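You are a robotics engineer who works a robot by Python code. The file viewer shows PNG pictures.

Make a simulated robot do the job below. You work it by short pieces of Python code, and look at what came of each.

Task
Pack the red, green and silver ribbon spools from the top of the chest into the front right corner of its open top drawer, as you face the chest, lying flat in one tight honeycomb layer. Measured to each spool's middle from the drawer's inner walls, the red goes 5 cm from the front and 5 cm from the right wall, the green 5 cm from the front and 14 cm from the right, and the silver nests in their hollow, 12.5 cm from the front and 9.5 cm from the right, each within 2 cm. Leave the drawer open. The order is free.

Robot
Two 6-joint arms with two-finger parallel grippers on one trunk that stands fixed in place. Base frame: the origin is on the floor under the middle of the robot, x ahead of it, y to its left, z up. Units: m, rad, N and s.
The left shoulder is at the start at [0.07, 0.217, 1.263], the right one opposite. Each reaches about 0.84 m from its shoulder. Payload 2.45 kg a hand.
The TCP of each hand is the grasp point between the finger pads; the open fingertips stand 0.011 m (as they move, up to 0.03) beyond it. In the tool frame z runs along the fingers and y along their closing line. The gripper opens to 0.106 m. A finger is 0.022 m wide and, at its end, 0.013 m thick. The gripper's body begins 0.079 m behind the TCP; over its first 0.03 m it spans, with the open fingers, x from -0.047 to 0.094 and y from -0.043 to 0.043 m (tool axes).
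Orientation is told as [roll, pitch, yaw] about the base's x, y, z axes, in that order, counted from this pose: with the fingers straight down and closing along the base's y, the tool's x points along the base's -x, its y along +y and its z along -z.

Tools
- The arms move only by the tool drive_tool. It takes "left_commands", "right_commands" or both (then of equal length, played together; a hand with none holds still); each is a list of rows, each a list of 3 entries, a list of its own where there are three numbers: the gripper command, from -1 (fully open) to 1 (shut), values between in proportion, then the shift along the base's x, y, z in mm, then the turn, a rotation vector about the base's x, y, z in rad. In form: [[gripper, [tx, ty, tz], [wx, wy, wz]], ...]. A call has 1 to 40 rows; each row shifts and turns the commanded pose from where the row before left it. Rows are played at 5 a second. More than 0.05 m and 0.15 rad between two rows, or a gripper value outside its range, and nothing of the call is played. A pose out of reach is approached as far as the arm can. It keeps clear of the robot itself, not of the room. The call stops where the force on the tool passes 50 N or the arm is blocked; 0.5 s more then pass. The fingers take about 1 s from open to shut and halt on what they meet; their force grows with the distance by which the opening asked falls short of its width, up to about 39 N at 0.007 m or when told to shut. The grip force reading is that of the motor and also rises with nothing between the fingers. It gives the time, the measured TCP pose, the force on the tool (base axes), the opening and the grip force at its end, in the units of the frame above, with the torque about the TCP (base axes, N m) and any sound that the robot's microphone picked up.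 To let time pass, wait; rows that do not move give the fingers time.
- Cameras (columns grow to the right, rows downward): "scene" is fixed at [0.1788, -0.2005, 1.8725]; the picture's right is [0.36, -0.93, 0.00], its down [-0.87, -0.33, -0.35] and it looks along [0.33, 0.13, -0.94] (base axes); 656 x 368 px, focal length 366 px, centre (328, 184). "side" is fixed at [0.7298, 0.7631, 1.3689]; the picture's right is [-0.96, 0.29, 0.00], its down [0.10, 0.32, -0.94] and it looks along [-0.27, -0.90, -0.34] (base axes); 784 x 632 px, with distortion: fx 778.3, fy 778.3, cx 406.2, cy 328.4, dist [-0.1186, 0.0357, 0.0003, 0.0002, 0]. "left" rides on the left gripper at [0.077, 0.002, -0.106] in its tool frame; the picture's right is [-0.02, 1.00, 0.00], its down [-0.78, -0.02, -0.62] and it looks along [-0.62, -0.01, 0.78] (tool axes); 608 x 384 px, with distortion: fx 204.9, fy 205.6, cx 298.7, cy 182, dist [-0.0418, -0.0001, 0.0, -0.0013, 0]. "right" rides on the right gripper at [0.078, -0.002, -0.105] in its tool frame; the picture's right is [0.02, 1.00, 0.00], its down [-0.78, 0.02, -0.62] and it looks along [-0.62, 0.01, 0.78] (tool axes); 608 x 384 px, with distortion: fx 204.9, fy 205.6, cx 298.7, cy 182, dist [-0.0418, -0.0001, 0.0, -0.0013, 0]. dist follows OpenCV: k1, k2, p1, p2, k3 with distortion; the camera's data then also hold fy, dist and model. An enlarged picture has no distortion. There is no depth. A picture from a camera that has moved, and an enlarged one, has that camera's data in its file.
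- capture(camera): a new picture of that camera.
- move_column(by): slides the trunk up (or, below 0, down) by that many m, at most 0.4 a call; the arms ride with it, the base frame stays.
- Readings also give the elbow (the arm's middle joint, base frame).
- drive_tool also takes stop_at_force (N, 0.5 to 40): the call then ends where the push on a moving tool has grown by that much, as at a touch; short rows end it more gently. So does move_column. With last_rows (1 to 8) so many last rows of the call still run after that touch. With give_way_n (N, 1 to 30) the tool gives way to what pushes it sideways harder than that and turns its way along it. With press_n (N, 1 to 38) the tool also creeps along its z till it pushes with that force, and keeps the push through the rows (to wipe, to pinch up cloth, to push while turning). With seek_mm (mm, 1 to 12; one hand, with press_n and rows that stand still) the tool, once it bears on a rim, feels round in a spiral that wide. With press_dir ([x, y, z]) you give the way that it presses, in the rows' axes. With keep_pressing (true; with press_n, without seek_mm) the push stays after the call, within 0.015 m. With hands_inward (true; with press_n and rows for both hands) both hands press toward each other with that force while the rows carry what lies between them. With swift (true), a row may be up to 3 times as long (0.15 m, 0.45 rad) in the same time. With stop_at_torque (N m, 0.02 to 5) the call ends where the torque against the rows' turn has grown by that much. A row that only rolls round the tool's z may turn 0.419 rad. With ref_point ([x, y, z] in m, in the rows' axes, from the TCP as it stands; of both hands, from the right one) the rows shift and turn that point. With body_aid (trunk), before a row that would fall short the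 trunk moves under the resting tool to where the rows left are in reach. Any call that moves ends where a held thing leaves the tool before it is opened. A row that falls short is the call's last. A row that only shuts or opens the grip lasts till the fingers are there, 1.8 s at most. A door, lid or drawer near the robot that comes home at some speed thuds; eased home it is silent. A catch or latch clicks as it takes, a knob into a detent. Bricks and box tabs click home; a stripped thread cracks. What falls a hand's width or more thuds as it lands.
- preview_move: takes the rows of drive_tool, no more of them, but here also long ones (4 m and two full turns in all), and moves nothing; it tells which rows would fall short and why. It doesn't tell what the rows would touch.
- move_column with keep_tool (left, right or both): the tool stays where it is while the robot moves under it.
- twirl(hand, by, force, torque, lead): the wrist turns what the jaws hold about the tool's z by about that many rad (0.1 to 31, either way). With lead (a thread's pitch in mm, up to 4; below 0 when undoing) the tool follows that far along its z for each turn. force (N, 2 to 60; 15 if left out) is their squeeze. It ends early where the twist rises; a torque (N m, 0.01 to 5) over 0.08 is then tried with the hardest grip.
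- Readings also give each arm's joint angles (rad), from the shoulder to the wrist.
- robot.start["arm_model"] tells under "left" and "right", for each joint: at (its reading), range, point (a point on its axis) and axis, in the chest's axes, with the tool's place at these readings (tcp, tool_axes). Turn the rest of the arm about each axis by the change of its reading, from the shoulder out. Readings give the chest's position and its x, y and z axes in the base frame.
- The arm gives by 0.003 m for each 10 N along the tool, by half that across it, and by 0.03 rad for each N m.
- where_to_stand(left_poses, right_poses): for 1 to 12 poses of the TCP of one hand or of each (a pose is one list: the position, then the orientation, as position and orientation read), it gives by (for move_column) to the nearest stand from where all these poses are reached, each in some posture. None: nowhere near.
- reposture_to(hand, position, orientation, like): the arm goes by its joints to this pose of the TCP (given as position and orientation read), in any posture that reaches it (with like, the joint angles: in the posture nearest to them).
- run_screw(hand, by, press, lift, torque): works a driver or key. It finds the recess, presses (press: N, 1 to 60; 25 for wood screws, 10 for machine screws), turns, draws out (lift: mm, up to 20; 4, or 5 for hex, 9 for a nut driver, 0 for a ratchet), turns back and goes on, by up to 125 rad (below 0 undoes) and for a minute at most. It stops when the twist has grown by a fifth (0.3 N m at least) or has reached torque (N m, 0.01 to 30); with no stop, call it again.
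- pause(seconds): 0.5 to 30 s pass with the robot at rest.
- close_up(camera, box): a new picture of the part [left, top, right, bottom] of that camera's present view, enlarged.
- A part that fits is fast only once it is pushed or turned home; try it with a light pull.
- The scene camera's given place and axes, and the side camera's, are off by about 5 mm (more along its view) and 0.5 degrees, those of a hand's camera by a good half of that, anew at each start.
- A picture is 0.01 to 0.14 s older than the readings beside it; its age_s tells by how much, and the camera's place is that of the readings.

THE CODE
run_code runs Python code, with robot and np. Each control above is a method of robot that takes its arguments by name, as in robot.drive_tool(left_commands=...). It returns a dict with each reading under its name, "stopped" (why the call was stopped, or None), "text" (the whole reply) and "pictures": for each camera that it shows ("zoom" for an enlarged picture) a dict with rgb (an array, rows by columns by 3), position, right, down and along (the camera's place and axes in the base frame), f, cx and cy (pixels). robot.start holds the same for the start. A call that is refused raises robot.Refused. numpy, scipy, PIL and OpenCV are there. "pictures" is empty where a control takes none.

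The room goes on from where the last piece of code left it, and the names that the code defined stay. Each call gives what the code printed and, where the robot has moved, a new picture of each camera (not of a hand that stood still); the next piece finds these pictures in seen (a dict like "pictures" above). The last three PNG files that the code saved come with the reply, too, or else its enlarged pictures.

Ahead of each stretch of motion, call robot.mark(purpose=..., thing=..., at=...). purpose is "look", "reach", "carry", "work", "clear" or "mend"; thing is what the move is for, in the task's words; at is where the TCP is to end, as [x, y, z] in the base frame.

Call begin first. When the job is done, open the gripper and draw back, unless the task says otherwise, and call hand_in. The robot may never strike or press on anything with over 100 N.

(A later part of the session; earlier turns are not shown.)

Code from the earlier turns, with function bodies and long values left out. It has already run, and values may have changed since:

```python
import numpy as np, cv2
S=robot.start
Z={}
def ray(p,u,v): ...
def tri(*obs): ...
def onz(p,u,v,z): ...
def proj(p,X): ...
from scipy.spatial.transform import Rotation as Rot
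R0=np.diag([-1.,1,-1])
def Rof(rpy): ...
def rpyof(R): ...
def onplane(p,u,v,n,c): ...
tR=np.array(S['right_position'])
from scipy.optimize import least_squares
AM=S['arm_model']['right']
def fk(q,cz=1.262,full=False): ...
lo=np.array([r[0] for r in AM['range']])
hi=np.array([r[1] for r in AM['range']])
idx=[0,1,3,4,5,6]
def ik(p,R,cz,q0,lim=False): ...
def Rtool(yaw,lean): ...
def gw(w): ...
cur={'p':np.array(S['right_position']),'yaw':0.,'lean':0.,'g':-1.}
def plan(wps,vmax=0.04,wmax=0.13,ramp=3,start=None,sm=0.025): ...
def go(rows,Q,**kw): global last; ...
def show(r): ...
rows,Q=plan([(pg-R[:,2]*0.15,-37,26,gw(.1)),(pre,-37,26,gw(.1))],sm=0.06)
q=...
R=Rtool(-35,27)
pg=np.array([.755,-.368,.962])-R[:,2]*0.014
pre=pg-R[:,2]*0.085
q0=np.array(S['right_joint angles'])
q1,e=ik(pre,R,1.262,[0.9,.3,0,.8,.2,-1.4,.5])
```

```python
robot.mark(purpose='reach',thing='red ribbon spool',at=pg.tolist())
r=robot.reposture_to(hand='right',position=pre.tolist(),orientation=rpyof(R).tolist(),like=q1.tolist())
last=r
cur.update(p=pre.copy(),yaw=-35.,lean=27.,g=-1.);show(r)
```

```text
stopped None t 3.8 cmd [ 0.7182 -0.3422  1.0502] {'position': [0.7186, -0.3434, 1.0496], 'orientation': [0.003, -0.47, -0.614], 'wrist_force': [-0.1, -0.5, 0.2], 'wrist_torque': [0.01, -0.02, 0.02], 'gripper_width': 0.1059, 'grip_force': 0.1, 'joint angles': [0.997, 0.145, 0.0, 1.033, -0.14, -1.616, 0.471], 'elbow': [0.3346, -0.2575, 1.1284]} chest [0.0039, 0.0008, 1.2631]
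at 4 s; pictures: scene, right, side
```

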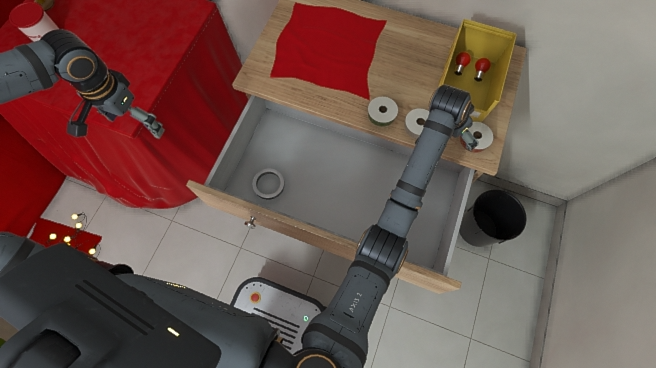

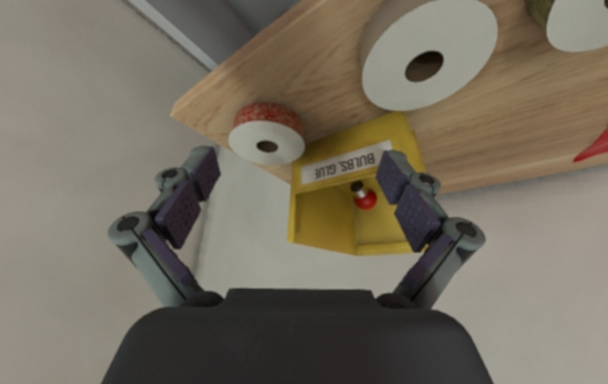

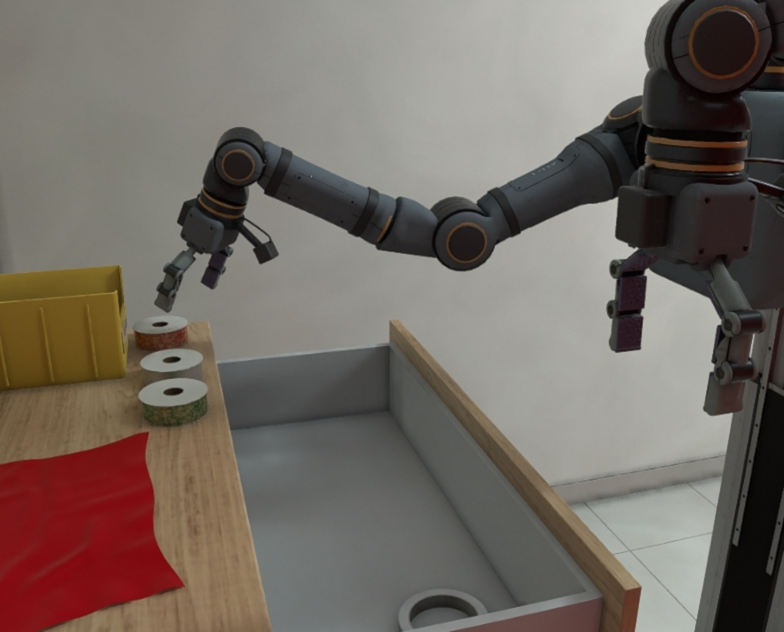

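```python
print(r['text'])
P1=dict(seen)
print({a:b for a,b in P1['right'].items() if a!='rgb'})
Z['r1_red']=robot.close_up(camera='right',box=[160,70,340,190])['pictures']['zoom']
Z['sc1']=robot.close_up(camera='scene',box=[400,90,530,180])['pictures']['zoom']
Z['si1']=robot.close_up(camera='side',box=[90,240,290,430])['pictures']['zoom']
```

```text
t: 3.8
left_position: [0.4016, 0.3369, 1.1638]
left_orientation: [0.001, 0.002, -0.002]
left_wrist_force: [-1.0, -0.1, -0.8]
left_wrist_torque: [0.01, 0.03, 0.0]
left_gripper_width: 0.1061
left_grip_force: 0.0
left_joint angles: [-0.005, 2.361, 0.0, 2.063, 2.297, -1.222, 0.361]
left_elbow: [0.099, 0.4256, 1.4743]
right_position: [0.7186, -0.3434, 1.0496]
right_orientation: [0.003, -0.47, -0.614]
right_wrist_force: [-0.1, -0.5, 0.2]
right_wrist_torque: [0.01, -0.02, 0.02]
right_gripper_width: 0.1059
right_grip_force: 0.1
right_joint angles: [0.997, 0.145, 0.0, 1.033, -0.14, -1.616, 0.471]
right_elbow: [0.3346, -0.2575, 1.1284]
trunk travel left (down, up): [-0.736, 0.204]
chest position: [0.0039, 0.0008, 1.2631]
chest axes: [[1.0, 0.0, -0.0032], [-0.0001, 1.0, -0.0004], [0.0032, 0.0004, 1.0]]
{'position': array([ 0.6217, -0.2769,  1.1095]), 'right': array([ 0.5577,  0.83  , -0.0064]), 'down': array([ 0.349 , -0.2275,  0.909 ]), 'along': array([ 0.7531, -0.5093, -0.4166]), 'f': 204.9, 'cx': 298.7, 'cy': 182.0, 'fy': 205.6, 'dist': array([-0.0418, -0.0001,  0.    , -0.0013,  0.    ]), 'model': 'radial', 'age_s': 0.088}
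at 4 s; pictures: 018_zoom.png, 019_zoom.png, 020_zoom.png
```

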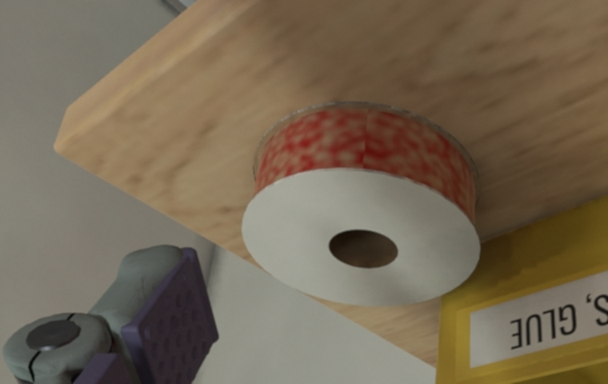

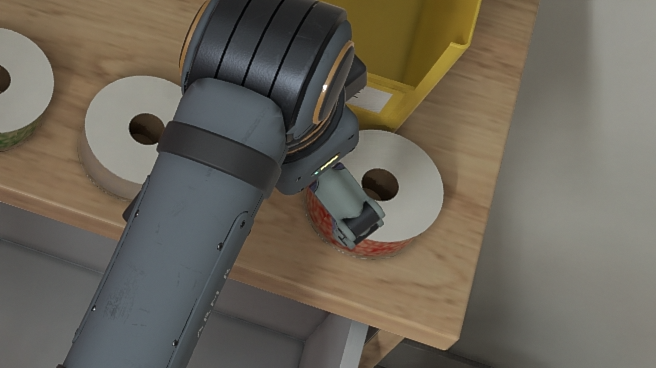

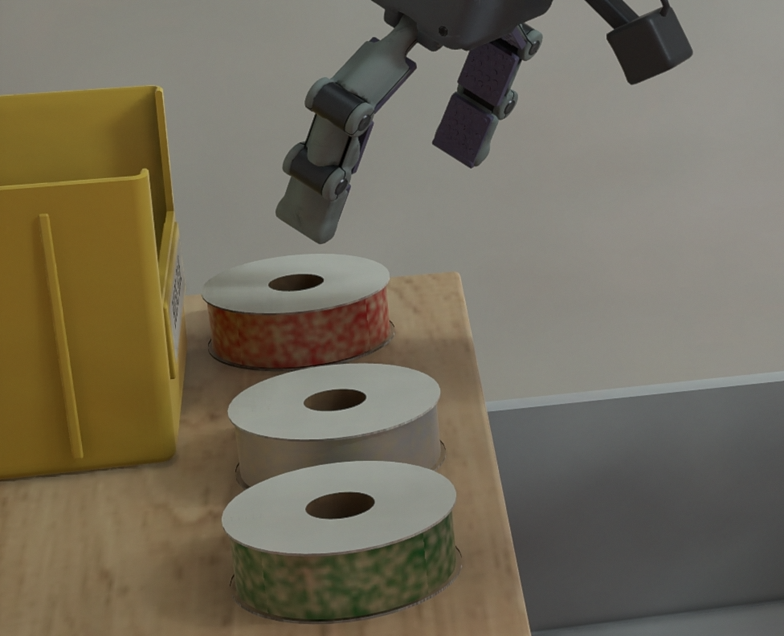

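```python
Z['r1_sil']=robot.close_up(camera='right',box=[340,0,520,120])['pictures']['zoom']
print('red new',tri((Z['r1_red'],363.5,248.5),(Z['sc1'],380.5,185),(Z['si1'],296,282.5)))
print('red new',tri((Z['r1_red'],363.5,248.5),(Z['si1'],296,282.5)))
def hole(p,u,v,thr=110):
    g=cv2.cvtColor(p['rgb'],cv2.COLOR_RGB2GRAY);m=(g<thr).astype(np.uint8)
    n,l=cv2.connectedComponents(m);mm=(l==l[int(v),int(u)]).astype(np.uint8)
    c=max(cv2.findContours(mm,cv2.RETR_EXTERNAL,cv2.CHAIN_APPROX_NONE)[0],key=len)
    return cv2.fitEllipse(c),c[:,0,:]
print(hole(Z['r1_red'],363,248)[0],hole(P1['right'],424,66,80)[0])
Z['l_sp']=robot.close_up(camera='left',box=[0,200,130,280])['pictures']['zoom']
Z['sc_c2']=robot.close_up(camera='scene',box=[390,235,500,300])['pictures']['zoom']
```

```text
red new (array([ 0.7679, -0.4148,  0.9779]), [0.0051, 0.006, 0.0011])
red new (array([ 0.7664, -0.4188,  0.9748]), [0.0013, 0.0013])
((362.9479675292969, 248.52301025390625), (37.7727165222168, 68.98524475097656), 97.3804931640625) ((423.915771484375, 65.71614837646484), (23.81769561767578, 40.92754364013672), 58.11100387573242)
at 4 s; pictures: 021_zoom.png, 022_zoom.png, 023_zoom.png
```

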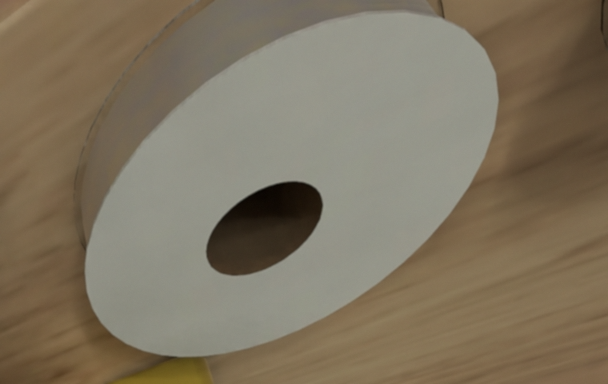

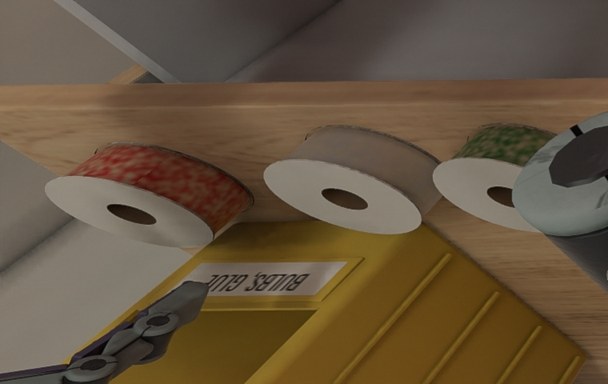

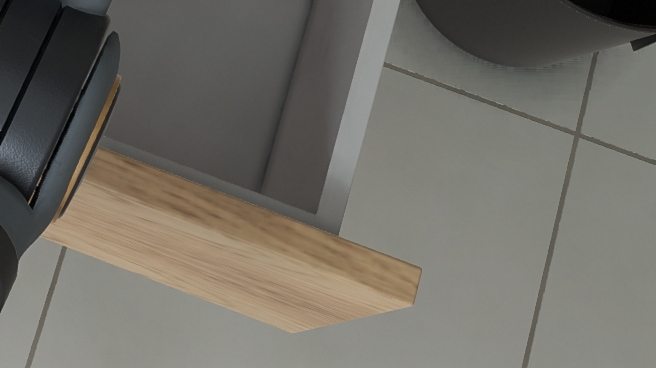

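```python
def rim(p,u,v,tol=22):
    lab=cv2.cvtColor(cv2.GaussianBlur(p['rgb'],(3,3),0),cv2.COLOR_RGB2LAB).astype(float)
    d=lab-lab[int(v),int(u)];m=(np.sqrt((d[...,0]*.5)**2+(d[...,1]*4)**2+(d[...,2]*2)**2)<tol).astype(np.uint8)
    m=cv2.morphologyEx(m,cv2.MORPH_OPEN,np.ones((5,5),np.uint8))
    n,l=cv2.connectedComponents(m);mm=(l==l[int(v),int(u)]).astype(np.uint8)
    c=max(cv2.findContours(mm,cv2.RETR_EXTERNAL,cv2.CHAIN_APPROX_NONE)[0],key=len)[:,0,:]
    return c[np.linspace(0,len(c),16,endpoint=False).astype(int)]
par=dict(psi=0,xf=.39,yr=-.442,zw=.89,zf=.768,xp1=.378,xp2=.36,yp=-.484,zp=.922,xc=.694,yc=-.497,zc=.947,zs=.977,rad=.042,r0x=.755,r0y=-.368,r1x=.767,r1y=-.417,sx=.755,sy=-.257,gx=.755,gy=-.144,b1x=.817,b1y=-.28,b2x=.818,b2y=-.41,bz=1.076)
def CH(m,x,y,z):
    c,s=np.cos(m['psi']),np.sin(m['psi']);x-=.39;y+=.442
    return np.array([.39+c*x-s*y,-.442+s*x+c*y,z])
sp=lambda n:(lambda m:np.array([m[n+'x'],m[n+'y'],m['zs']]))
itc=lambda m:CH(m,m['xf'],m['yr'],m['zw']);ifc=lambda m:CH(m,m['xf'],m['yr'],m['zf'])
p1=lambda m:CH(m,m['xp1'],m['yp'],m['zp']);p2=lambda m:CH(m,m['xp2'],m['yp'],m['zp'])
cc=lambda m:CH(m,m['xc'],m['yc'],m['zc'])
b1=lambda m:np.array([m['b1x'],m['b1y'],m['bz']]);b2=lambda m:np.array([m['b2x'],m['b2y'],m['bz']])
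OB=[('scene','sc_sp',477,234,sp('r0'),1),('side','si_sp',374,138.5,sp('r0'),1),('right','r_sp',171,175.5,sp('r0'),1),
('scene','sc_sp',309.5,180,sp('s'),1),('side','si_sp',380,266.5,sp('s'),1),('right','r_sp',361.5,178.5,sp('s'),1),('left','l_sp',344,199,sp('s'),1.5),('right','r1_sil',263.5,229.5,sp('s'),2),
('scene','sc_sp',146,127,sp('g'),1),('side','si_sp',387.5,420.5,sp('g'),1),
('right','r1_red',363,249.5,sp('r1'),1.5),('scene','sc1',380.5,185,sp('r1'),1),('side','si1',296,282.5,sp('r1'),1),('left','l_sp',131.5,214.5,sp('r1'),1.5),
('side','si_c',595,208,itc,1.5),('right','r_c',214,84,itc,1),('scene','sc_c2',316,214,itc,1.5),
('side','si_c',595,411,ifc,1.5),
('side','si_c',596,131,p1,2),('right','r_c',160,72,p1,1.5),('scene','sc_c2',422,268,p1,2),
('side','si_c',624,129,p2,2),('right','r_c',159,47,p2,1.5),('scene','sc_c2',415,304,p2,2),
('side','si_c',28,134,cc,4),('right','r1_red',56,151,cc,4),('scene','sc1',459,339,cc,3),
('side','si_b',403,140,b1,6),('scene','sc_b',268,186,b1,3),('side','si_b',418,59,b2,6),('scene','sc_b',393,223,b2,3)]
LN=[('side','si_c',57,265,itc,'x',1.5),('side','si_c',100,473,ifc,'x',2),('side','si_c',740,630,ifc,'y',3),('side','si_c',780,441,itc,'y',3),
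('right','r_c',205,350,itc,'x',1),('right','r_c',600,94,itc,'y',1.5),('scene','sc_c2',372,5,itc,'x',1.5),('scene','sc_c2',261,190,ifc,'x',1.5),('scene','sc_c2',311,5,ifc,'x',2),('scene','sc_c',399,59,ifc,'x',1.5)]
CI=[('right','r1_red',rim(Z['r1_red'],300,230),sp('r1'),3),('right','r1_sil',rim(Z['r1_sil'],350,130,16),sp('s'),4),('scene','sc_sp',rim(Z['sc_sp'],146,90),sp('g'),2)]
cams=['scene','side','right','left']
def corr(p,e,e2=np.zeros(6)):
    M=np.array([p['right'],p['down'],p['along']]).T;e=e+e2
    M2=M@Rot.from_rotvec(e[3:]).as_matrix();q=dict(p);q['position']=p['position']+M@e[:3];q['right'],q['down'],q['along']=M2.T
    return q
EX=[]
def BA(verbose=True):
    global M_,E_
    keys=list(par);n=len(keys)
    grp={}
    for o in OB+LN+CI:
        if o[0]=='right': grp.setdefault(tuple(Z[o[1]]['position'].round(2)),len(grp))
    def res(x):
        m=dict(zip(keys,x[:n]));E={c:x[n+6*i:n+6*i+6] for i,c in enumerate(cams)};G=x[n+24:].reshape(-1,6);out=[];cache={}
        def C(c,k):
            if k not in cache: cache[k]=corr(Z[k],E[c],G[grp[tuple(Z[k]['position'].round(2))]] if c=='right' else np.zeros(6))
            return cache[k]
        for c,k,u,v,f,s in OB: out+=list((proj(C(c,k),f(m))-[u,v])/s)
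        for c,k,u,v,f,ax,s in LN:
            d={'x':[np.cos(m['psi']),np.sin(m['psi']),0],'y':[-np.sin(m['psi']),np.cos(m['psi']),0],'z':[0,0,1]}[ax]
            o,dd=ray(C(c,k),u,v);nn=np.cross(f(m)-o,d);out.append(dd@nn/np.linalg.norm(nn)*Z[k]['f']/s)
        for c,k,pts,f,s in CI:
            X=f(m)
            for u,v in pts:
                Y=onplane(C(c,k),u,v,[0,0,1],X[2]);Y=X+(Y-X)/np.linalg.norm(Y-X)*m['rad'];
                Y0=onplane(C(c,k),u,v,[0,0,1],X[2])
                out.append(np.sign(np.linalg.norm(Y0-X)-m['rad'])*np.linalg.norm(proj(C(c,k),Y)-[u,v])/s)
        for f in EX: out.append(f(m))
        for c in cams:
            out+=list(E[c]/(np.array([.004,.004,.007,.007,.007,.007])*(1 if c in('scene','side') else .55)))
        out+=list((G/np.array([.0005]*3+[.002]*3)).ravel())
        return np.array(out)
    x0=np.r_[[par[k] for k in keys],np.zeros(24+6*len(grp))]
    r=least_squares(res,x0,loss='soft_l1',x_scale=.01)
    sd=np.sqrt(np.diag(np.linalg.pinv(r.jac.T@r.jac)))
    M_=dict(zip(keys,r.x[:n]));E_={c:r.x[n+6*i:n+6*i+6] for i,c in enumerate(cams)}
    print({k:(round(float(M_[k]),4),round(float(s*1000),1)) for k,s in zip(keys,sd)});print(E_)
    if verbose: print(r.fun.round(1))
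BA()
```

```text
{'psi': (0.002, 3.8), 'xf': (0.389, 2.2), 'yr': (-0.4413, 2.0), 'zw': (0.8967, 2.9), 'zf': (0.7738, 3.4), 'xp1': (0.3764, 2.2), 'xp2': (0.3601, 2.2), 'yp': (-0.4839, 2.0), 'zp': (0.9269, 3.1), 'xc': (0.6886, 2.5), 'yc': (-0.4979, 3.3), 'zc': (0.9492, 3.5), 'zs': (0.9799, 2.5), 'rad': (0.0416, 0.4), 'r0x': (0.7478, 2.2), 'r0y': (-0.3688, 2.0), 'r1x': (0.7625, 2.2), 'r1y': (-0.4168, 2.2), 'sx': (0.7479, 2.2), 'sy': (-0.2588, 2.0), 'gx': (0.7478, 2.2), 'gy': (-0.1493, 2.2), 'b1x': (0.8113, 3.0), 'b1y': (-0.2838, 3.7), 'b2x': (0.8117, 3.1), 'b2y': (-0.4157, 3.6), 'bz': (1.0757, 3.0)}
{'scene': array([ 0.0004,  0.0017,  0.0014, -0.0076,  0.0007,  0.0019]), 'side': array([ 0.0017, -0.0009,  0.0005,  0.0034,  0.002 , -0.0041]), 'right': array([-0.0004,  0.001 ,  0.0032, -0.0014,  0.0038, -0.0004]), 'left': array([ 0.0013,  0.0002,  0.0039, -0.    ,  0.0029, -0.0012])}
[ 0.2  0.4  0.1  0.1  0.3  0.8 -0.5 -0.2  0.   0.   0.3 -0.3  0.5 -0.1 -1.   0.7 -0.2  0.  -0.1  0.1 -3.5  2.1  0.5 -0.1  0.1 -0.5 -0.3  0.1 -0.1
  0.5 -0.1  0.3  0.2 -0.1  0.3 -0.3 -0.2  0.1  0.2 -0.2  0.5  0.1 -0.4 -0.2  0.2 -0.3 -0.3 -0.1 -0.8  0.7 -1.   0.2 -0.4 -0.4  0.2 -0.   0.1 -0.3
 -0.1  0.1  0.   0.1 -0.2  0.4  0.1  0.5 -0.7  0.1  0.2  0.4 -0.1 -0.1  1.5  0.4 -2.6  7.4 24.5 45.6 33.2 25.8 25.5 20.8  5.1 -1.7 -3.2 -0.8 -8.7
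 -1.1  0.1 -0.1  0.3  0.2 -0.  -0.4 -0.2 -0.4 -0.4 -0.2 -0.1  0.1  0.1  0.1 -0.4 -0.8  0.4  0.2  0.1  0.   0.3  0.2 -0.1  0.2  0.1 -0.1 -0.1  0.1
 -0.   0.1  0.2 -0.1  0.1  0.4  0.2 -1.1  0.1  0.3  0.4 -0.2  0.1  0.5  0.3 -0.6 -0.2  0.5  0.8 -0.4  1.  -0.1  0.6  0.1  1.  -0.   0.8 -0.3  0.4
  0.3 -0.2 -0.8  0.8 -0.2 -0.4 -0.2  0.3  0.5 -0.3  0.1]
at 4 s; pictures: none, as the robot has not moved
```

```python
Z['r1_f2']=robot.close_up(camera='right',box=[360,140,500,260])['pictures']['zoom']
Z['r1_f1']=robot.close_up(camera='right',box=[95,135,235,255])['pictures']['zoom']
Z['si1_f']=robot.close_up(camera='side',box=[140,215,270,320])['pictures']['zoom']
CI[0]=('right','r1_red',np.array([(242,228),(258,192),(300,173),(350,168),(400,176),(450,201),(481,252),(460,284),(400,304),(330,300),(270,272)]),sp('r1'),3)
BA(False)
```

```text
{'psi': (0.0024, 3.7), 'xf': (0.3903, 2.1), 'yr': (-0.4429, 1.9), 'zw': (0.8947, 3.0), 'zf': (0.7715, 3.4), 'xp1': (0.3776, 2.1), 'xp2': (0.3613, 2.2), 'yp': (-0.4856, 1.9), 'zp': (0.925, 3.2), 'xc': (0.6897, 2.2), 'yc': (-0.4999, 3.0), 'zc': (0.9489, 3.3), 'zs': (0.9782, 2.5), 'rad': (0.042, 0.3), 'r0x': (0.7502, 1.9), 'r0y': (-0.3699, 1.9), 'r1x': (0.7649, 1.9), 'r1y': (-0.4175, 2.1), 'sx': (0.7501, 1.9), 'sy': (-0.2598, 2.0), 'gx': (0.7499, 2.0), 'gy': (-0.1498, 2.1), 'b1x': (0.8136, 2.9), 'b1y': (-0.2846, 3.7), 'b2x': (0.8142, 2.9), 'b2y': (-0.4169, 3.6), 'bz': (1.0743, 3.0)}
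{'scene': array([ 0.001 ,  0.0019,  0.0008, -0.007 ,  0.001 ,  0.001 ]), 'side': array([ 0.001 ,  0.0002, -0.0016,  0.0031,  0.0012, -0.0043]), 'right': array([-0.0006,  0.0016,  0.0039, -0.0027,  0.001 , -0.0028]), 'left': array([ 0.0012,  0.0004,  0.0047, -0.0001,  0.0042, -0.0016])}
at 4 s; pictures: 024_zoom.png, 025_zoom.png, 026_zoom.png
```

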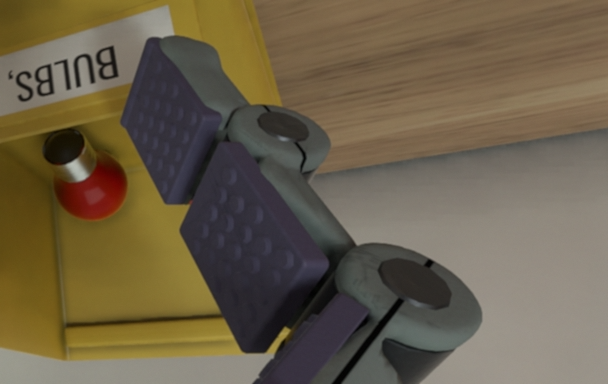

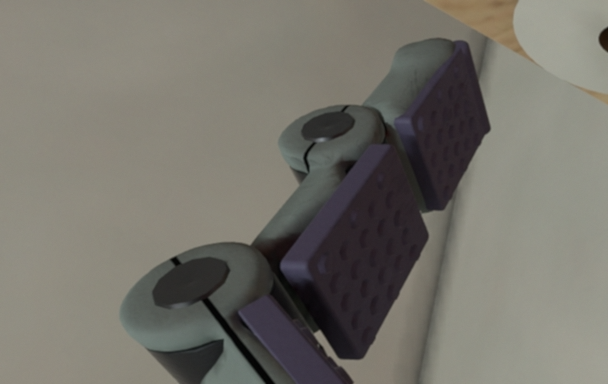

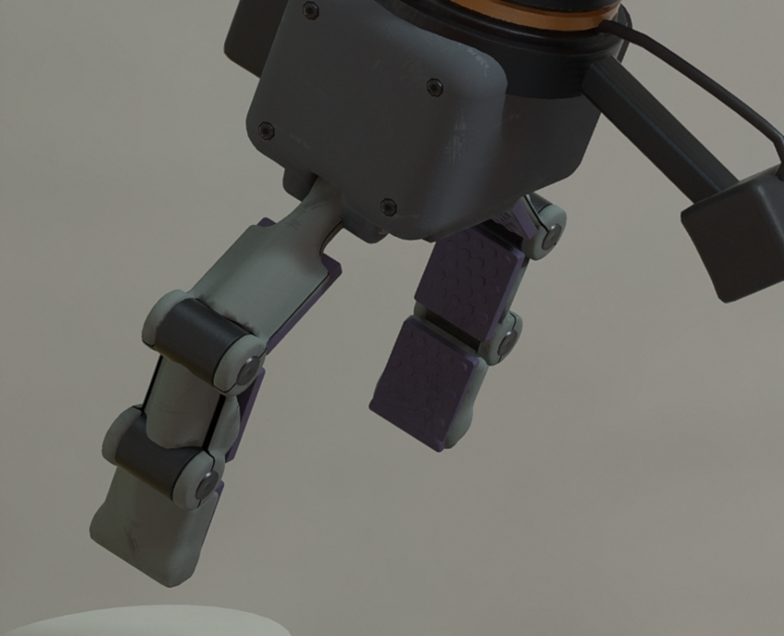

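```python
T1=(np.array(last['right_position']),Rof(last['right_orientation']))
par.update(k1x=.015,k2x=.016,ky=.065,k1z=-.02,k2z=-.053,tz=.011,tx=.0105,ty=.0535)
def tf(T,f): return lambda m:T[0]+T[1]@np.array(f(m))
k1=lambda s:(lambda m:[m['k1x'],s*m['ky'],m['k1z']]);k2=lambda s:(lambda m:[m['k2x'],s*m['ky'],m['k2z']]);tp=lambda a,s:(lambda m:[a*m['tx'],s*m['ty'],m['tz']])
OB+=[('right','r1_f2',283,125,tf(T1,k1(1)),2),('right','r1_f2',415,283,tf(T1,k2(1)),2),('right','r1_f1',328,126,tf(T1,k1(-1)),2),('right','r1_f1',191,281,tf(T1,k2(-1)),2),
('right','r1_f2',150,39,tf(T1,tp(1,1)),3),('right','r1_f2',121,122,tf(T1,tp(-1,1)),3),('right','r1_f1',467,43,tf(T1,tp(1,-1)),3),('right','r1_f1',491,128,tf(T1,tp(-1,-1)),3),
('side','si1_f',209,486,tf(T1,k1(1)),2),('side','si1_f',250,371,tf(T1,k2(1)),2),('side','si1_f',508,343,tf(T1,k1(-1)),2),('side','si1_f',552,238,tf(T1,k2(-1)),2),('side','si1_f',440,451,tf(T1,tp(1,-1)),3),('side','si1_f',370,407,tf(T1,tp(-1,-1)),3)]
EX+=[lambda m:(m['ty']-.0535)/.001,lambda m:(m['tz']-.011)/.0015]
BA()
for yaw in [-15,-20,-25]:
  for lean in [27,29,31,33]:
    R=Rtool(yaw,lean);p=np.array([M_['r1x'],M_['r1y'],.960])-R[:,2]*0.017
    q,e=ik(p,R,1.262,[0.9,.3,0,.8,.2,-1.4,.5]);print(yaw,lean,q.round(2),round(e,4))
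```

```text
{'psi': (0.002, 3.3), 'xf': (0.3907, 1.2), 'yr': (-0.4437, 1.1), 'zw': (0.8931, 1.7), 'zf': (0.7696, 2.1), 'xp1': (0.378, 1.3), 'xp2': (0.3617, 1.3), 'yp': (-0.4863, 1.1), 'zp': (0.9234, 2.0), 'xc': (0.6904, 1.5), 'yc': (-0.5008, 2.5), 'zc': (0.947, 2.4), 'zs': (0.9765, 1.4), 'rad': (0.0419, 0.3), 'r0x': (0.7508, 0.9), 'r0y': (-0.3711, 0.8), 'r1x': (0.7654, 0.9), 'r1y': (-0.4185, 0.9), 'sx': (0.7507, 0.9), 'sy': (-0.261, 0.7), 'gx': (0.7505, 1.0), 'gy': (-0.151, 1.0), 'b1x': (0.8143, 2.3), 'b1y': (-0.2857, 3.2), 'b2x': (0.8148, 2.4), 'b2y': (-0.418, 3.2), 'bz': (1.0728, 2.3), 'k1x': (0.0121, 0.6), 'k2x': (0.0126, 0.6), 'ky': (0.0656, 0.5), 'k1z': (-0.0201, 1.5), 'k2z': (-0.0526, 1.5), 'tz': (0.0102, 1.5), 'tx': (0.0108, 0.3), 'ty': (0.0533, 0.6)}
{'scene': array([ 0.0016,  0.0021,  0.0029, -0.0071,  0.0016,  0.0018]), 'side': array([ 0.0012,  0.0005, -0.0019,  0.0023,  0.0007, -0.0044]), 'right': array([-0.0007, -0.0003,  0.0058, -0.0053, -0.0006, -0.0025]), 'left': array([ 0.0009,  0.0001,  0.005 ,  0.0003,  0.005 , -0.001 ])}
[ 0.4  0.2  0.1  0.2  0.3  0.4 -0.  -0.1  0.1 -0.   0.  -0.2  0.2 -0.1 -0.8  0.5 -0.1  0.1 -0.1  0.4  0.2 -0.5 -0.4 -0.4  0.6  0.   0.   0.2 -0.2
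  0.5 -0.1  0.2  0.2  0.1  0.2 -0.4 -0.2  0.1  0.2 -0.1  0.4  0.1 -0.4 -0.2  0.1 -0.2 -0.4 -0.  -0.4 -0.  -0.3 -0.2 -0.  -0.2  0.2  0.   0.1 -0.4
 -0.   0.1  0.   0.   0.5  0.1 -0.1 -0.4 -0.3 -0.5  0.4  0.2 -0.4 -0.2  0.1 -0.1 -0.2 -0.3 -0.5  0.  -1.5 -0.3  0.9 -0.7 -0.2  0.2  0.2 -0.1 -0.5
 -0.2 -0.2 -0.1 -0.3  0.3 -0.2  0.2 -0.4  0.3  0.2  0.4  0.   0.  -0.2  0.6  0.4  0.5  0.5 -0.   0.5  0.2 -0.2  0.1 -0.4  0.3  0.1  0.4  0.2  0.1
 -0.3  0.  -0.  -0.1 -0.1 -0.  -0.  -0.1 -0.1 -0.5 -0.7  0.3  0.1  0.   0.   0.2  0.1 -0.2  0.1 -0.1 -0.2 -0.2 -0.1 -0.1 -0.1  0.1 -0.1 -0.2 -0.6
  0.4  0.5  0.4 -1.   0.2  0.3  0.3  0.1 -0.3  0.3  0.1 -0.6 -0.3 -0.1  1.5 -1.4 -0.2 -0.6  0.4  0.   1.3  0.1  1.3 -0.3  0.2  0.1 -0.1 -0.3  0.4
 -0.1 -0.3 -0.1  0.3 -0.1 -0.5 -0.1]
-15 27 [ 1.31  0.29  0.    0.19  0.08 -1.03 -0.02] 0.0014
-15 29 [ 1.17  0.29  0.    0.44  0.11 -1.11 -0.  ] 0.0
-15 31 [ 1.09  0.3   0.    0.57  0.13 -1.13  0.01] 0.0
-15 33 [ 1.03  0.3   0.    0.66  0.14 -1.13  0.02] 0.0
-20 27 [ 1.31  0.27  0.    0.19  0.03 -1.04  0.1 ] 0.0015
-20 29 [ 1.17  0.28  0.    0.43  0.05 -1.11  0.11] 0.0
-20 31 [ 1.09  0.28  0.    0.56  0.06 -1.13  0.12] 0.0
-20 33 [ 1.03  0.28  0.    0.66  0.07 -1.13  0.14] 0.0
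-25 27 [ 1.31  0.26  0.    0.19 -0.03 -1.04  0.21] 0.0024
-25 29 [ 1.19  0.26  0.    0.39 -0.01 -1.1   0.22] 0.0
-25 31 [ 1.11  0.26  0.    0.54 -0.   -1.13  0.23] 0.0
-25 33 [ 1.05  0.26  0.    0.64 -0.   -1.14  0.25] 0.0
at 4 s; pictures: none, as the robot has not moved
```

```python
def grasp_pose(xy,yaw,lean,base=0.949,h=0.015):
    R=Rtool(yaw,lean);c=np.cos(np.radians(lean));s=np.sin(np.radians(lean))
    z=base+0.0035+0.011*s+0.024*c
    return np.array([xy[0],xy[1],base+h])-R[:,2]*(z-base-h)/c
def sync():
    e=np.degrees(last['right_orientation']);cur['p']=np.array(last['right_position'])
yaw,lean=-18,30
pg=grasp_pose([M_['r1x'],M_['r1y']],yaw,lean);R=Rtool(yaw,lean)
rows,Q=plan([(pg-R[:,2]*0.06,yaw,lean,-1),(pg,yaw,lean,-1)],vmax=0.022,sm=0.025)
pv=robot.preview_move(right_commands=rows)['text'];print(pg,len(rows),pv)
if 'short' not in pv:
    robot.mark(purpose='reach',thing='red ribbon spool',at=pg.tolist())
    go(rows,Q)
```

```text
[ 0.7573 -0.4158  0.9788] 9 every row is in reach
stopped None t 6.7 cmd [ 0.7573 -0.4158  0.9788] {'position': [0.7572, -0.4156, 0.9784], 'orientation': [-0.002, -0.526, -0.318], 'wrist_force': [-0.1, 0.8, -0.3], 'wrist_torque': [-0.01, 0.0, -0.03], 'gripper_width': 0.1059, 'grip_force': 0.1, 'joint angles': [1.093, 0.286, 0.0, 0.59, 0.089, -1.171, 0.086], 'elbow': [0.3364, -0.3002, 1.1601]} chest [0.004, 0.0005, 1.263]
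at 7 s; pictures: scene, right, side
```

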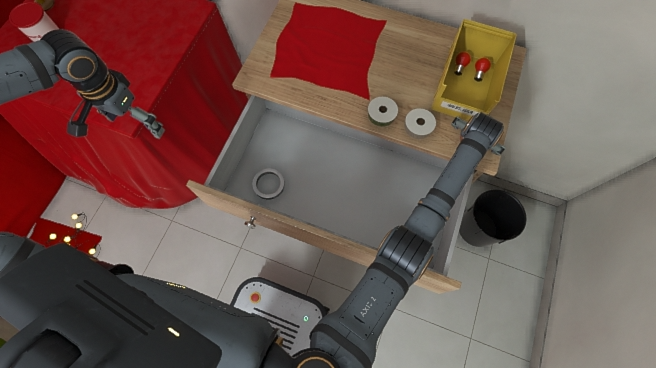

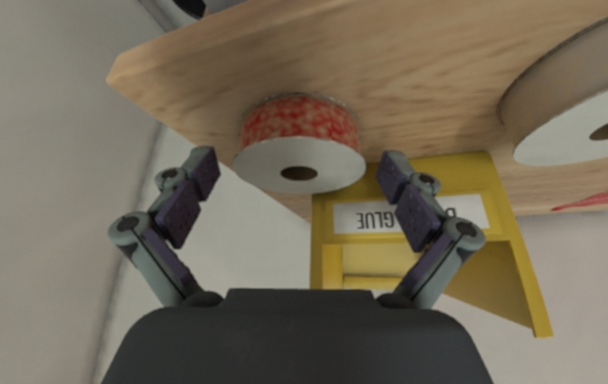

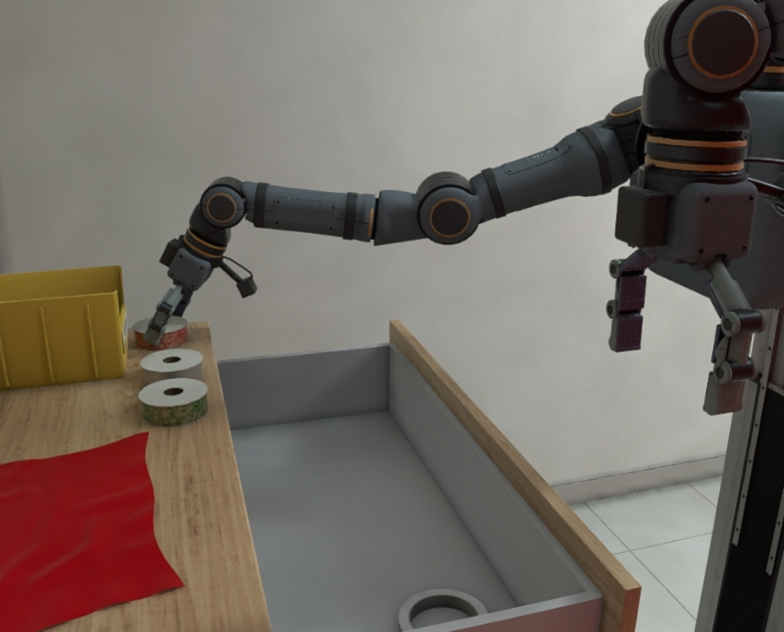

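```python
BOX=[190,70,410,210]
Z['r2']=robot.close_up(camera='right',box=BOX)['pictures']['zoom']
def grip(w,n=2):
    global last
    last=robot.drive_tool(right_commands=[[gw(w),[0,0,0],[0,0,0]]]*n);cur['g']=gw(w);show(last)
grip(0.077,1)
Z['r3']=robot.close_up(camera='right',box=BOX)['pictures']['zoom']
Z['si3']=robot.close_up(camera='side',box=[110,265,240,370])['pictures']['zoom']
```

```text
stopped None t 8.4 cmd [ 0.7573 -0.4158  0.9788] {'position': [0.7574, -0.416, 0.9781], 'orientation': [-0.005, -0.524, -0.315], 'wrist_force': [0.7, -1.0, 0.4], 'mean force': [0.05, 0.06, -0.1], 'wrist_torque': [0.01, 0.0, -0.01], 'gripper_width': 0.0829, 'grip_force': 23.7, 'joint angles': [1.098, 0.286, 0.0, 0.579, 0.084, -1.168, 0.084], 'elbow': [0.3386, -0.3012, 1.1618]} chest [0.0039, 0.0005, 1.2631]
at 8 s; pictures: scene, right, side, 030_zoom.png, 032_zoom.png, 033_zoom.png
```

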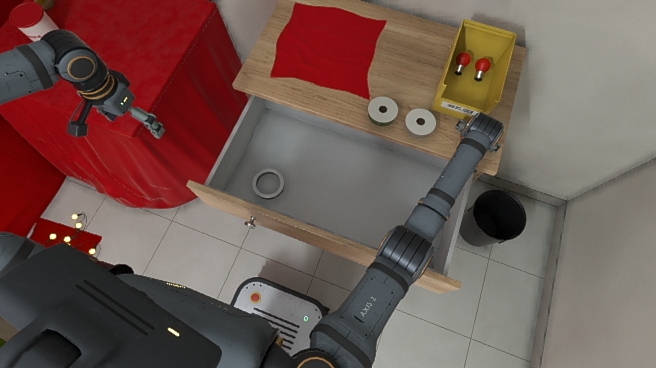

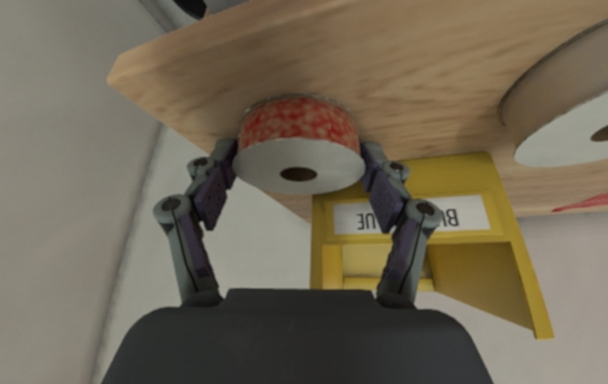

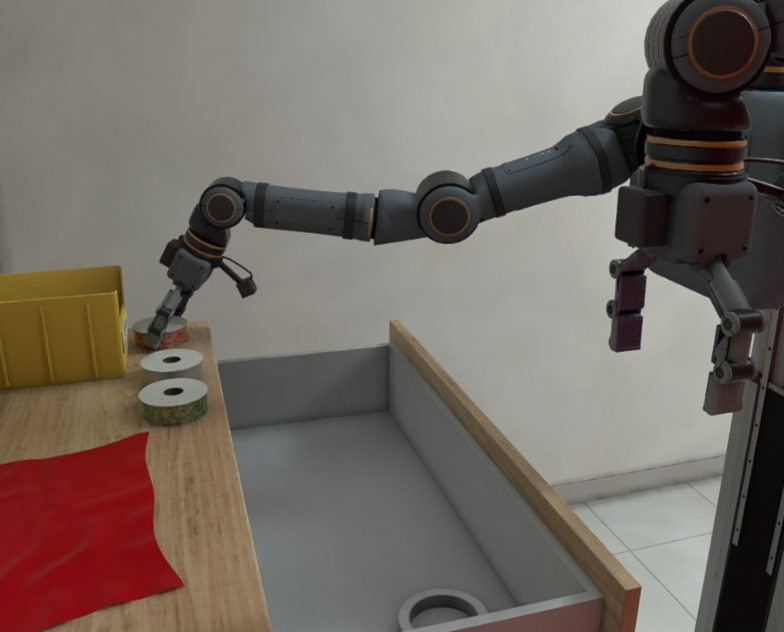

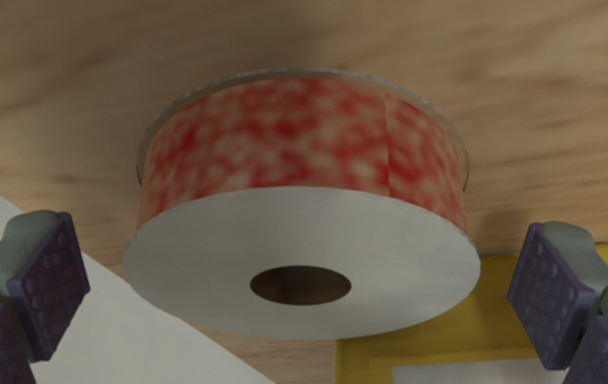

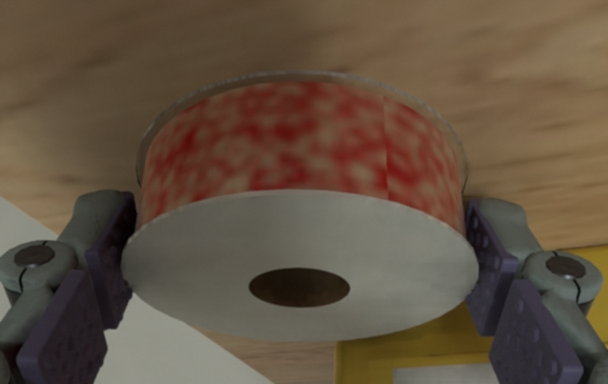

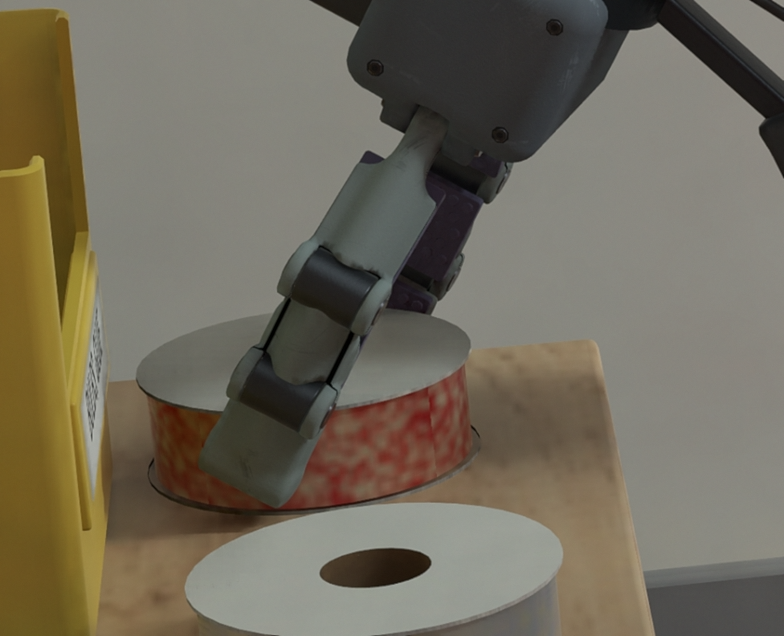

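```python
def held(xy,zb):
    return Rof(last['right_orientation']).T@(np.array([xy[0],xy[1],zb])-np.array(last['right_position']))
off=held([M_['r1x'],M_['r1y']],0.949);print('spool bottom centre in tool',off)
def boxpts(x0,x1,y0,y1,z0,z1,n=4):
    return np.array(np.meshgrid(np.linspace(x0,x1,n),np.linspace(y0,y1,n),np.linspace(z0,z1,n))).reshape(3,-1).T
def ext(w): return np.sqrt(.054**2-(.0445-(.106-w)/2)**2)-np.sqrt(.054**2-.0445**2)
def handpts(w):
    e=ext(w);h=w/2;D={}
    f=np.vstack([boxpts(-.011,.011,h,h+.013,-.06+e,.011+e,8),boxpts(-.013,.013,h+.005,h+.019,-.025+e,-.015+e),boxpts(-.013,.013,h+.005,h+.02,-.058+e,-.047+e)])
    D['fing']=np.vstack([f,f*[1,-1,1]])
    D['body']=boxpts(-.05,.04,-.043,.043,-.26,-.079,7);D['cam']=boxpts(.06,.102,-.016,.016,-.13,-.095)
    return D
def dbox(X,b):
    b=np.array(b).reshape(3,2);d=np.maximum(b[:,0]-X,X-b[:,1]);return (np.linalg.norm(np.maximum(d,0),axis=1)+np.minimum(d.max(1),0)).min()
def dcyl(X,c):
    d=np.c_[np.linalg.norm(X[:,:2]-c[:2],axis=1)-.042,np.abs(X[:,2]-c[2]-.014)-.014];return (np.linalg.norm(np.maximum(d,0),axis=1)+np.minimum(d.max(1),0)).min()
SP={'silver':np.array([M_['sx'],M_['sy'],.949]),'green':np.array([M_['gx'],M_['gy'],.949])}
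def check(Q,off=None,cz=None):
    m=M_;cz=cz or last['chest position'][2]
    B={'front':[m['xp1'],m['xf'],-.46,.3,.7,m['zw']],'panel':[m['xp2'],m['xp1'],-.49,.33,.7,m['zp']],'rwall':[.38,.8,m['yr']-.013,m['yr'],.7,m['zw']],'top':[m['xc'],1.1,-.5,.33,.92,.949],'bin':[.814,1.05,-.422,-.282,.95,1.075]}
    q=last['right_joint angles']
    for a in Q:
        R=Rtool(a[3],a[4]);q,e=ik(a[:3],R,cz,q);w=max(.083,.053*(1-a[5]))
        D={k:v@R.T+a[:3] for k,v in handpts(w).items()}
        if off is not None:
            t=np.linspace(0,6.28,24);ring=np.vstack([np.c_[.042*np.cos(t),.042*np.sin(t),0*t+h] for h in(0,.028)])
            D['spool']=(ring@Rtool(0,HL)+off)@R.T+a[:3]
        pts=fk(q,cz,True)[2];L=[]
        for k,X in D.items():
            L+=[(dbox(X,b),k+'-'+n) for n,b in B.items()]+[(dcyl(X,c),k+'-'+n) for n,c in SP.items()]
        X=np.vstack([np.linspace(pts[3],pts[4],6),np.linspace(pts[4],pts[5],20)]);L+=[(dbox(X,b)-.045,'arm-'+n) for n,b in B.items()]
        L.sort();print(a[:5].round(3),q[idx].round(2),'' if e<1e-4 and (q>=lo).all() and (q<=hi).all() else 'LIMIT',[(n,int(d*1000)) for d,n in L[:3]])
HL=30
def place_pose(df,dr,yaw,lean,dz=0): return CH(M_,M_['xf']+df,M_['yr']+dr,M_['zf']+dz)-Rtool(yaw,lean)@off
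g=cur['g'];pp=place_pose(.054,.054,-135,30);print(pp)
ppre=place_pose(.072,.072,-135,30,.02)
rows,Q=plan([(cur['p']+[-.006,.002,.04],-18,30,g),([.62,-.365,1.015],-40,27,g),([.545,-.345,.86],-110,27,g),(ppre,-135,30,g)],sm=[.025,.06,.05],vmax=.035)
check(Q,off);print(len(rows),robot.preview_move(right_commands=rows)['text'])
```

```text
spool bottom centre in tool [0.0073 0.0003 0.0294]
[ 0.4503 -0.3835  0.7987]
[  0.757  -0.416   0.979 -18.     30.   ] [ 1.12  0.29  0.52  0.09 -1.14  0.07]  [('spool-top', 0), ('fing-top', 4), ('spool-bin', 6)]
[  0.756  -0.415   0.986 -18.     30.   ] [ 1.11  0.29  0.56  0.09 -1.17  0.08]  [('spool-bin', 7), ('spool-top', 8), ('fing-top', 11)]
[  0.753  -0.414   1.005 -18.119  29.984] [ 1.09  0.29  0.66  0.09 -1.24  0.08]  [('spool-bin', 11), ('fing-bin', 24), ('spool-top', 26)]
[  0.729  -0.406   1.018 -21.684  29.498] [ 0.97  0.3   0.92  0.08 -1.4   0.18]  [('spool-bin', 35), ('spool-top', 39), ('fing-top', 43)]
[  0.698  -0.394   1.017 -26.922  28.783] [ 0.84  0.29  1.15  0.05 -1.53  0.31]  [('spool-top', 38), ('fing-top', 42), ('fing-silver', 49)]
[  0.667  -0.382   1.016 -32.321  28.074] [ 0.75  0.28  1.33  0.01 -1.64  0.42]  [('spool-top', 36), ('fing-top', 41), ('fing-silver', 52)]
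[  0.64   -0.373   1.009 -39.282  27.527] [ 0.67  0.26  1.45 -0.05 -1.72  0.55]  [('spool-top', 28), ('fing-top', 37), ('fing-silver', 61)]
[  0.621  -0.366   0.997 -46.377  27.231] [ 0.62  0.23  1.5  -0.12 -1.77  0.66]  [('spool-top', 28), ('fing-top', 35), ('fing-silver', 68)]
[  0.608  -0.362   0.984 -53.477  27.075] [ 0.59  0.2   1.52 -0.19 -1.79  0.78]  [('fing-top', 32), ('spool-top', 36), ('spool-rwall', 68)]
[  0.598  -0.359   0.969 -60.578  27.008] [ 0.57  0.17  1.51 -0.26 -1.8   0.89]  [('fing-top', 34), ('spool-top', 46), ('spool-rwall', 57)]
[  0.59   -0.357   0.954 -67.679  27.   ] [ 0.55  0.14  1.48 -0.31 -1.81  1.01]  [('fing-top', 41), ('spool-rwall', 48), ('spool-top', 54)]
[  0.583  -0.355   0.938 -74.78   27.   ] [ 0.55  0.12  1.44 -0.35 -1.82  1.13]  [('spool-rwall', 42), ('fing-top', 46), ('fing-rwall', 62)]
[  0.575  -0.353   0.922 -81.882  27.   ] [ 0.55  0.1   1.39 -0.39 -1.83  1.26]  [('spool-rwall', 42), ('fing-top', 53), ('fing-rwall', 64)]
[  0.568  -0.351   0.907 -88.983  27.   ] [ 0.55  0.09  1.34 -0.41 -1.84  1.39]  [('spool-rwall', 43), ('fing-top', 61), ('arm-panel', 62)]
[  0.559  -0.349   0.891 -96.084  27.04 ] [ 0.55  0.09  1.29 -0.41 -1.85  1.52]  [('spool-rwall', 44), ('arm-panel', 57), ('fing-top', 66)]
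[   0.549   -0.349    0.876 -103.184   27.19 ] [ 0.55  0.08  1.24 -0.41 -1.86  1.65]  [('spool-rwall', 44), ('arm-panel', 52), ('fing-rwall', 62)]
[   0.537   -0.349    0.862 -110.279   27.485] [ 0.54  0.09  1.21 -0.4  -1.88  1.77]  [('spool-rwall', 44), ('arm-panel', 46), ('fing-rwall', 56)]
[   0.521   -0.352    0.848 -117.363   27.977] [ 0.52  0.1   1.19 -0.38 -1.9   1.9 ]  [('arm-panel', 40), ('spool-rwall', 42), ('fing-rwall', 48)]
[   0.501   -0.357    0.836 -124.424   28.731] [ 0.49  0.12  1.19 -0.34 -1.93  2.02]  [('arm-panel', 33), ('spool-rwall', 37), ('fing-rwall', 38)]
[   0.483   -0.362    0.827 -130.299   29.436] [ 0.46  0.15  1.2  -0.3  -1.96  2.11]  [('arm-panel', 28), ('fing-rwall', 30), ('spool-rwall', 33)]
[   0.472   -0.364    0.821 -133.825   29.859] [ 0.44  0.16  1.2  -0.28 -1.98  2.17]  [('arm-panel', 24), ('fing-rwall', 26), ('fing-front', 27)]
[   0.468   -0.365    0.819 -135.      30.   ] [ 0.44  0.17  1.21 -0.27 -1.98  2.19]  [('arm-panel', 23), ('fing-front', 24), ('fing-rwall', 24)]
21 every row is in reach
at 8 s; pictures: scene, side
```

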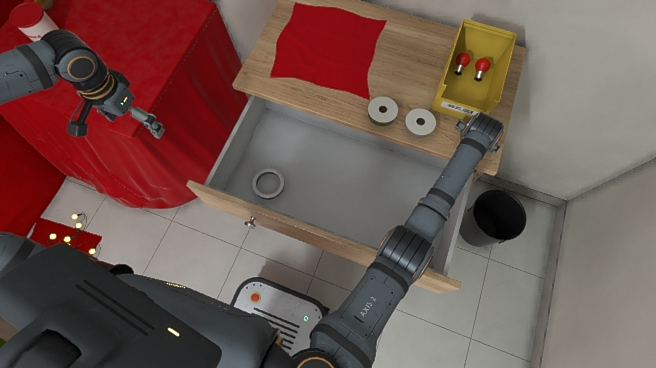

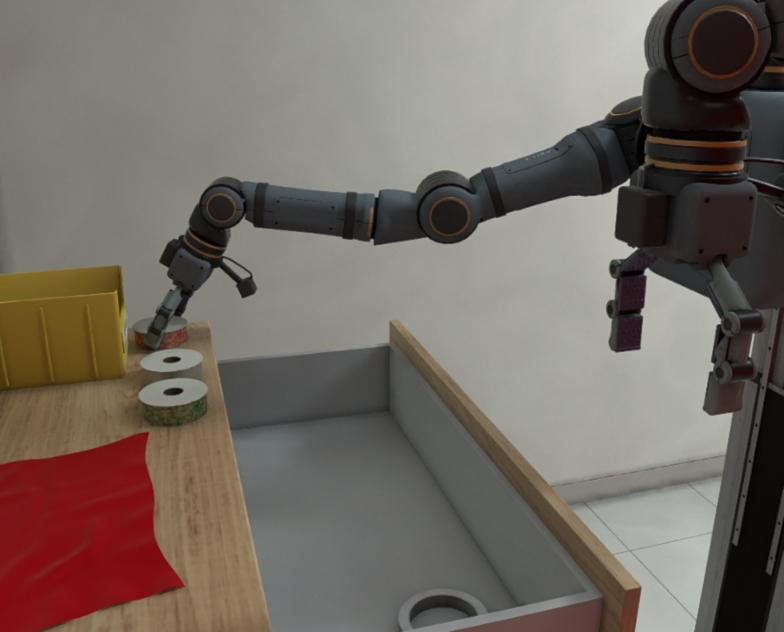

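```python
for cz in [1.263,1.30]:
    print(cz)
    check([np.r_[pp,-135,30,g],np.r_[pp,-135,30,gw(.091)],np.r_[pp-Rtool(-135,30)[:,2]*.04,-135,30,gw(.091)]],off,cz)
    for nm,xy,base,yaw,leans in [('pick g',[.7505,-.151],.949,-20,[25,28]),('put g',[.445,-.3],.77,-138,[25,28]),('pick s',[.7507,-.261],.949,-15,[22,24]),('put s',[.52,-.345],.77,-168,[22,24])]:
        for lean in leans:
            q,e=ik(grasp_pose(xy,yaw,lean,base),Rtool(yaw,lean),cz,[0.9,.3,0,.8,.2,-1.4,-np.radians(yaw)]);print(nm,lean,q.round(2),round(e,4))
# forearm radius from side picture
pts=fk(S['right_joint angles'],1.262,True)[2]
for uv in [(570,110),(545,232),(655,135),(615,268),(470,72),(450,206)]:
    o,d=ray(corr(Z['si_g'],E_['side']),*uv);n=np.cross(d,pts[5]-pts[4]);print(round((pts[4]-o)@n/np.linalg.norm(n),4))
```

```text
1.263
[   0.45    -0.383    0.799 -135.      30.   ] [ 0.37  0.21  1.22 -0.22 -1.94  2.2 ]  [('fing-front', 6), ('fing-rwall', 6), ('spool-front', 11)]
[   0.45    -0.383    0.799 -135.      30.   ] [ 0.37  0.21  1.22 -0.22 -1.94  2.2 ]  [('fing-front', 4), ('fing-rwall', 5), ('spool-front', 11)]
[   0.464   -0.369    0.833 -135.      30.   ] [ 0.42  0.18  1.27 -0.26 -2.03  2.18] LIMIT [('fing-front', 18), ('fing-rwall', 19), ('spool-front', 26)]
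pick g 25 [ 1.04 -0.18  0.    0.71 -0.29 -1.38  0.49] 0.0
pick g 28 [ 0.98 -0.19  0.    0.81 -0.33 -1.37  0.48] 0.0
put g 25 [ 0.33  0.05  0.    1.35 -0.27 -1.99  2.31] 0.0
put g 28 [ 0.36  0.03  0.    1.29 -0.33 -2.    2.31] 0.0
pick s 22 [ 1.06  0.04  0.    0.71 -0.07 -1.4   0.23] 0.0
pick s 24 [ 1.01  0.04  0.    0.79 -0.07 -1.4   0.23] 0.0
put s 22 [ 0.76  0.2   0.    0.66  0.   -1.79  2.77] 0.0
put s 24 [ 0.83  0.19  0.    0.54 -0.02 -1.77  2.77] 0.0
1.3
[   0.45    -0.383    0.799 -135.      30.   ] [ 0.39  0.19  1.09 -0.23 -1.82  2.23]  [('fing-front', 6), ('fing-rwall', 6), ('spool-front', 11)]
[   0.45    -0.383    0.799 -135.      30.   ] [ 0.39  0.19  1.09 -0.23 -1.82  2.23]  [('fing-front', 4), ('fing-rwall', 5), ('spool-front', 11)]
[   0.464   -0.369    0.833 -135.      30.   ] [ 0.43  0.17  1.15 -0.26 -1.92  2.21]  [('fing-front', 18), ('fing-rwall', 19), ('spool-front', 26)]
pick g 25 [ 1.03 -0.17  0.    0.62 -0.3  -1.28  0.51] 0.0
pick g 28 [ 0.96 -0.18  0.    0.73 -0.34 -1.27  0.51] 0.0
put g 25 [ 0.33  0.04  0.    1.23 -0.27 -1.88  2.35] 0.0
put g 28 [ 0.37  0.02  0.    1.16 -0.32 -1.89  2.35] 0.0
pick s 22 [ 1.04  0.04  0.    0.62 -0.07 -1.3   0.24] 0.0
pick s 24 [ 0.99  0.04  0.    0.71 -0.08 -1.3   0.24] 0.0
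put s 22 [ 0.96  0.18  0.    0.19 -0.03 -1.52  2.77] 0.0
put s 24 [ 0.96  0.18  0.    0.19 -0.05 -1.53  2.78] 0.0052
-0.0306
0.0309
-0.0322
0.0386
-0.0326
0.0318
at 8 s; pictures: none, as the robot has not moved
```

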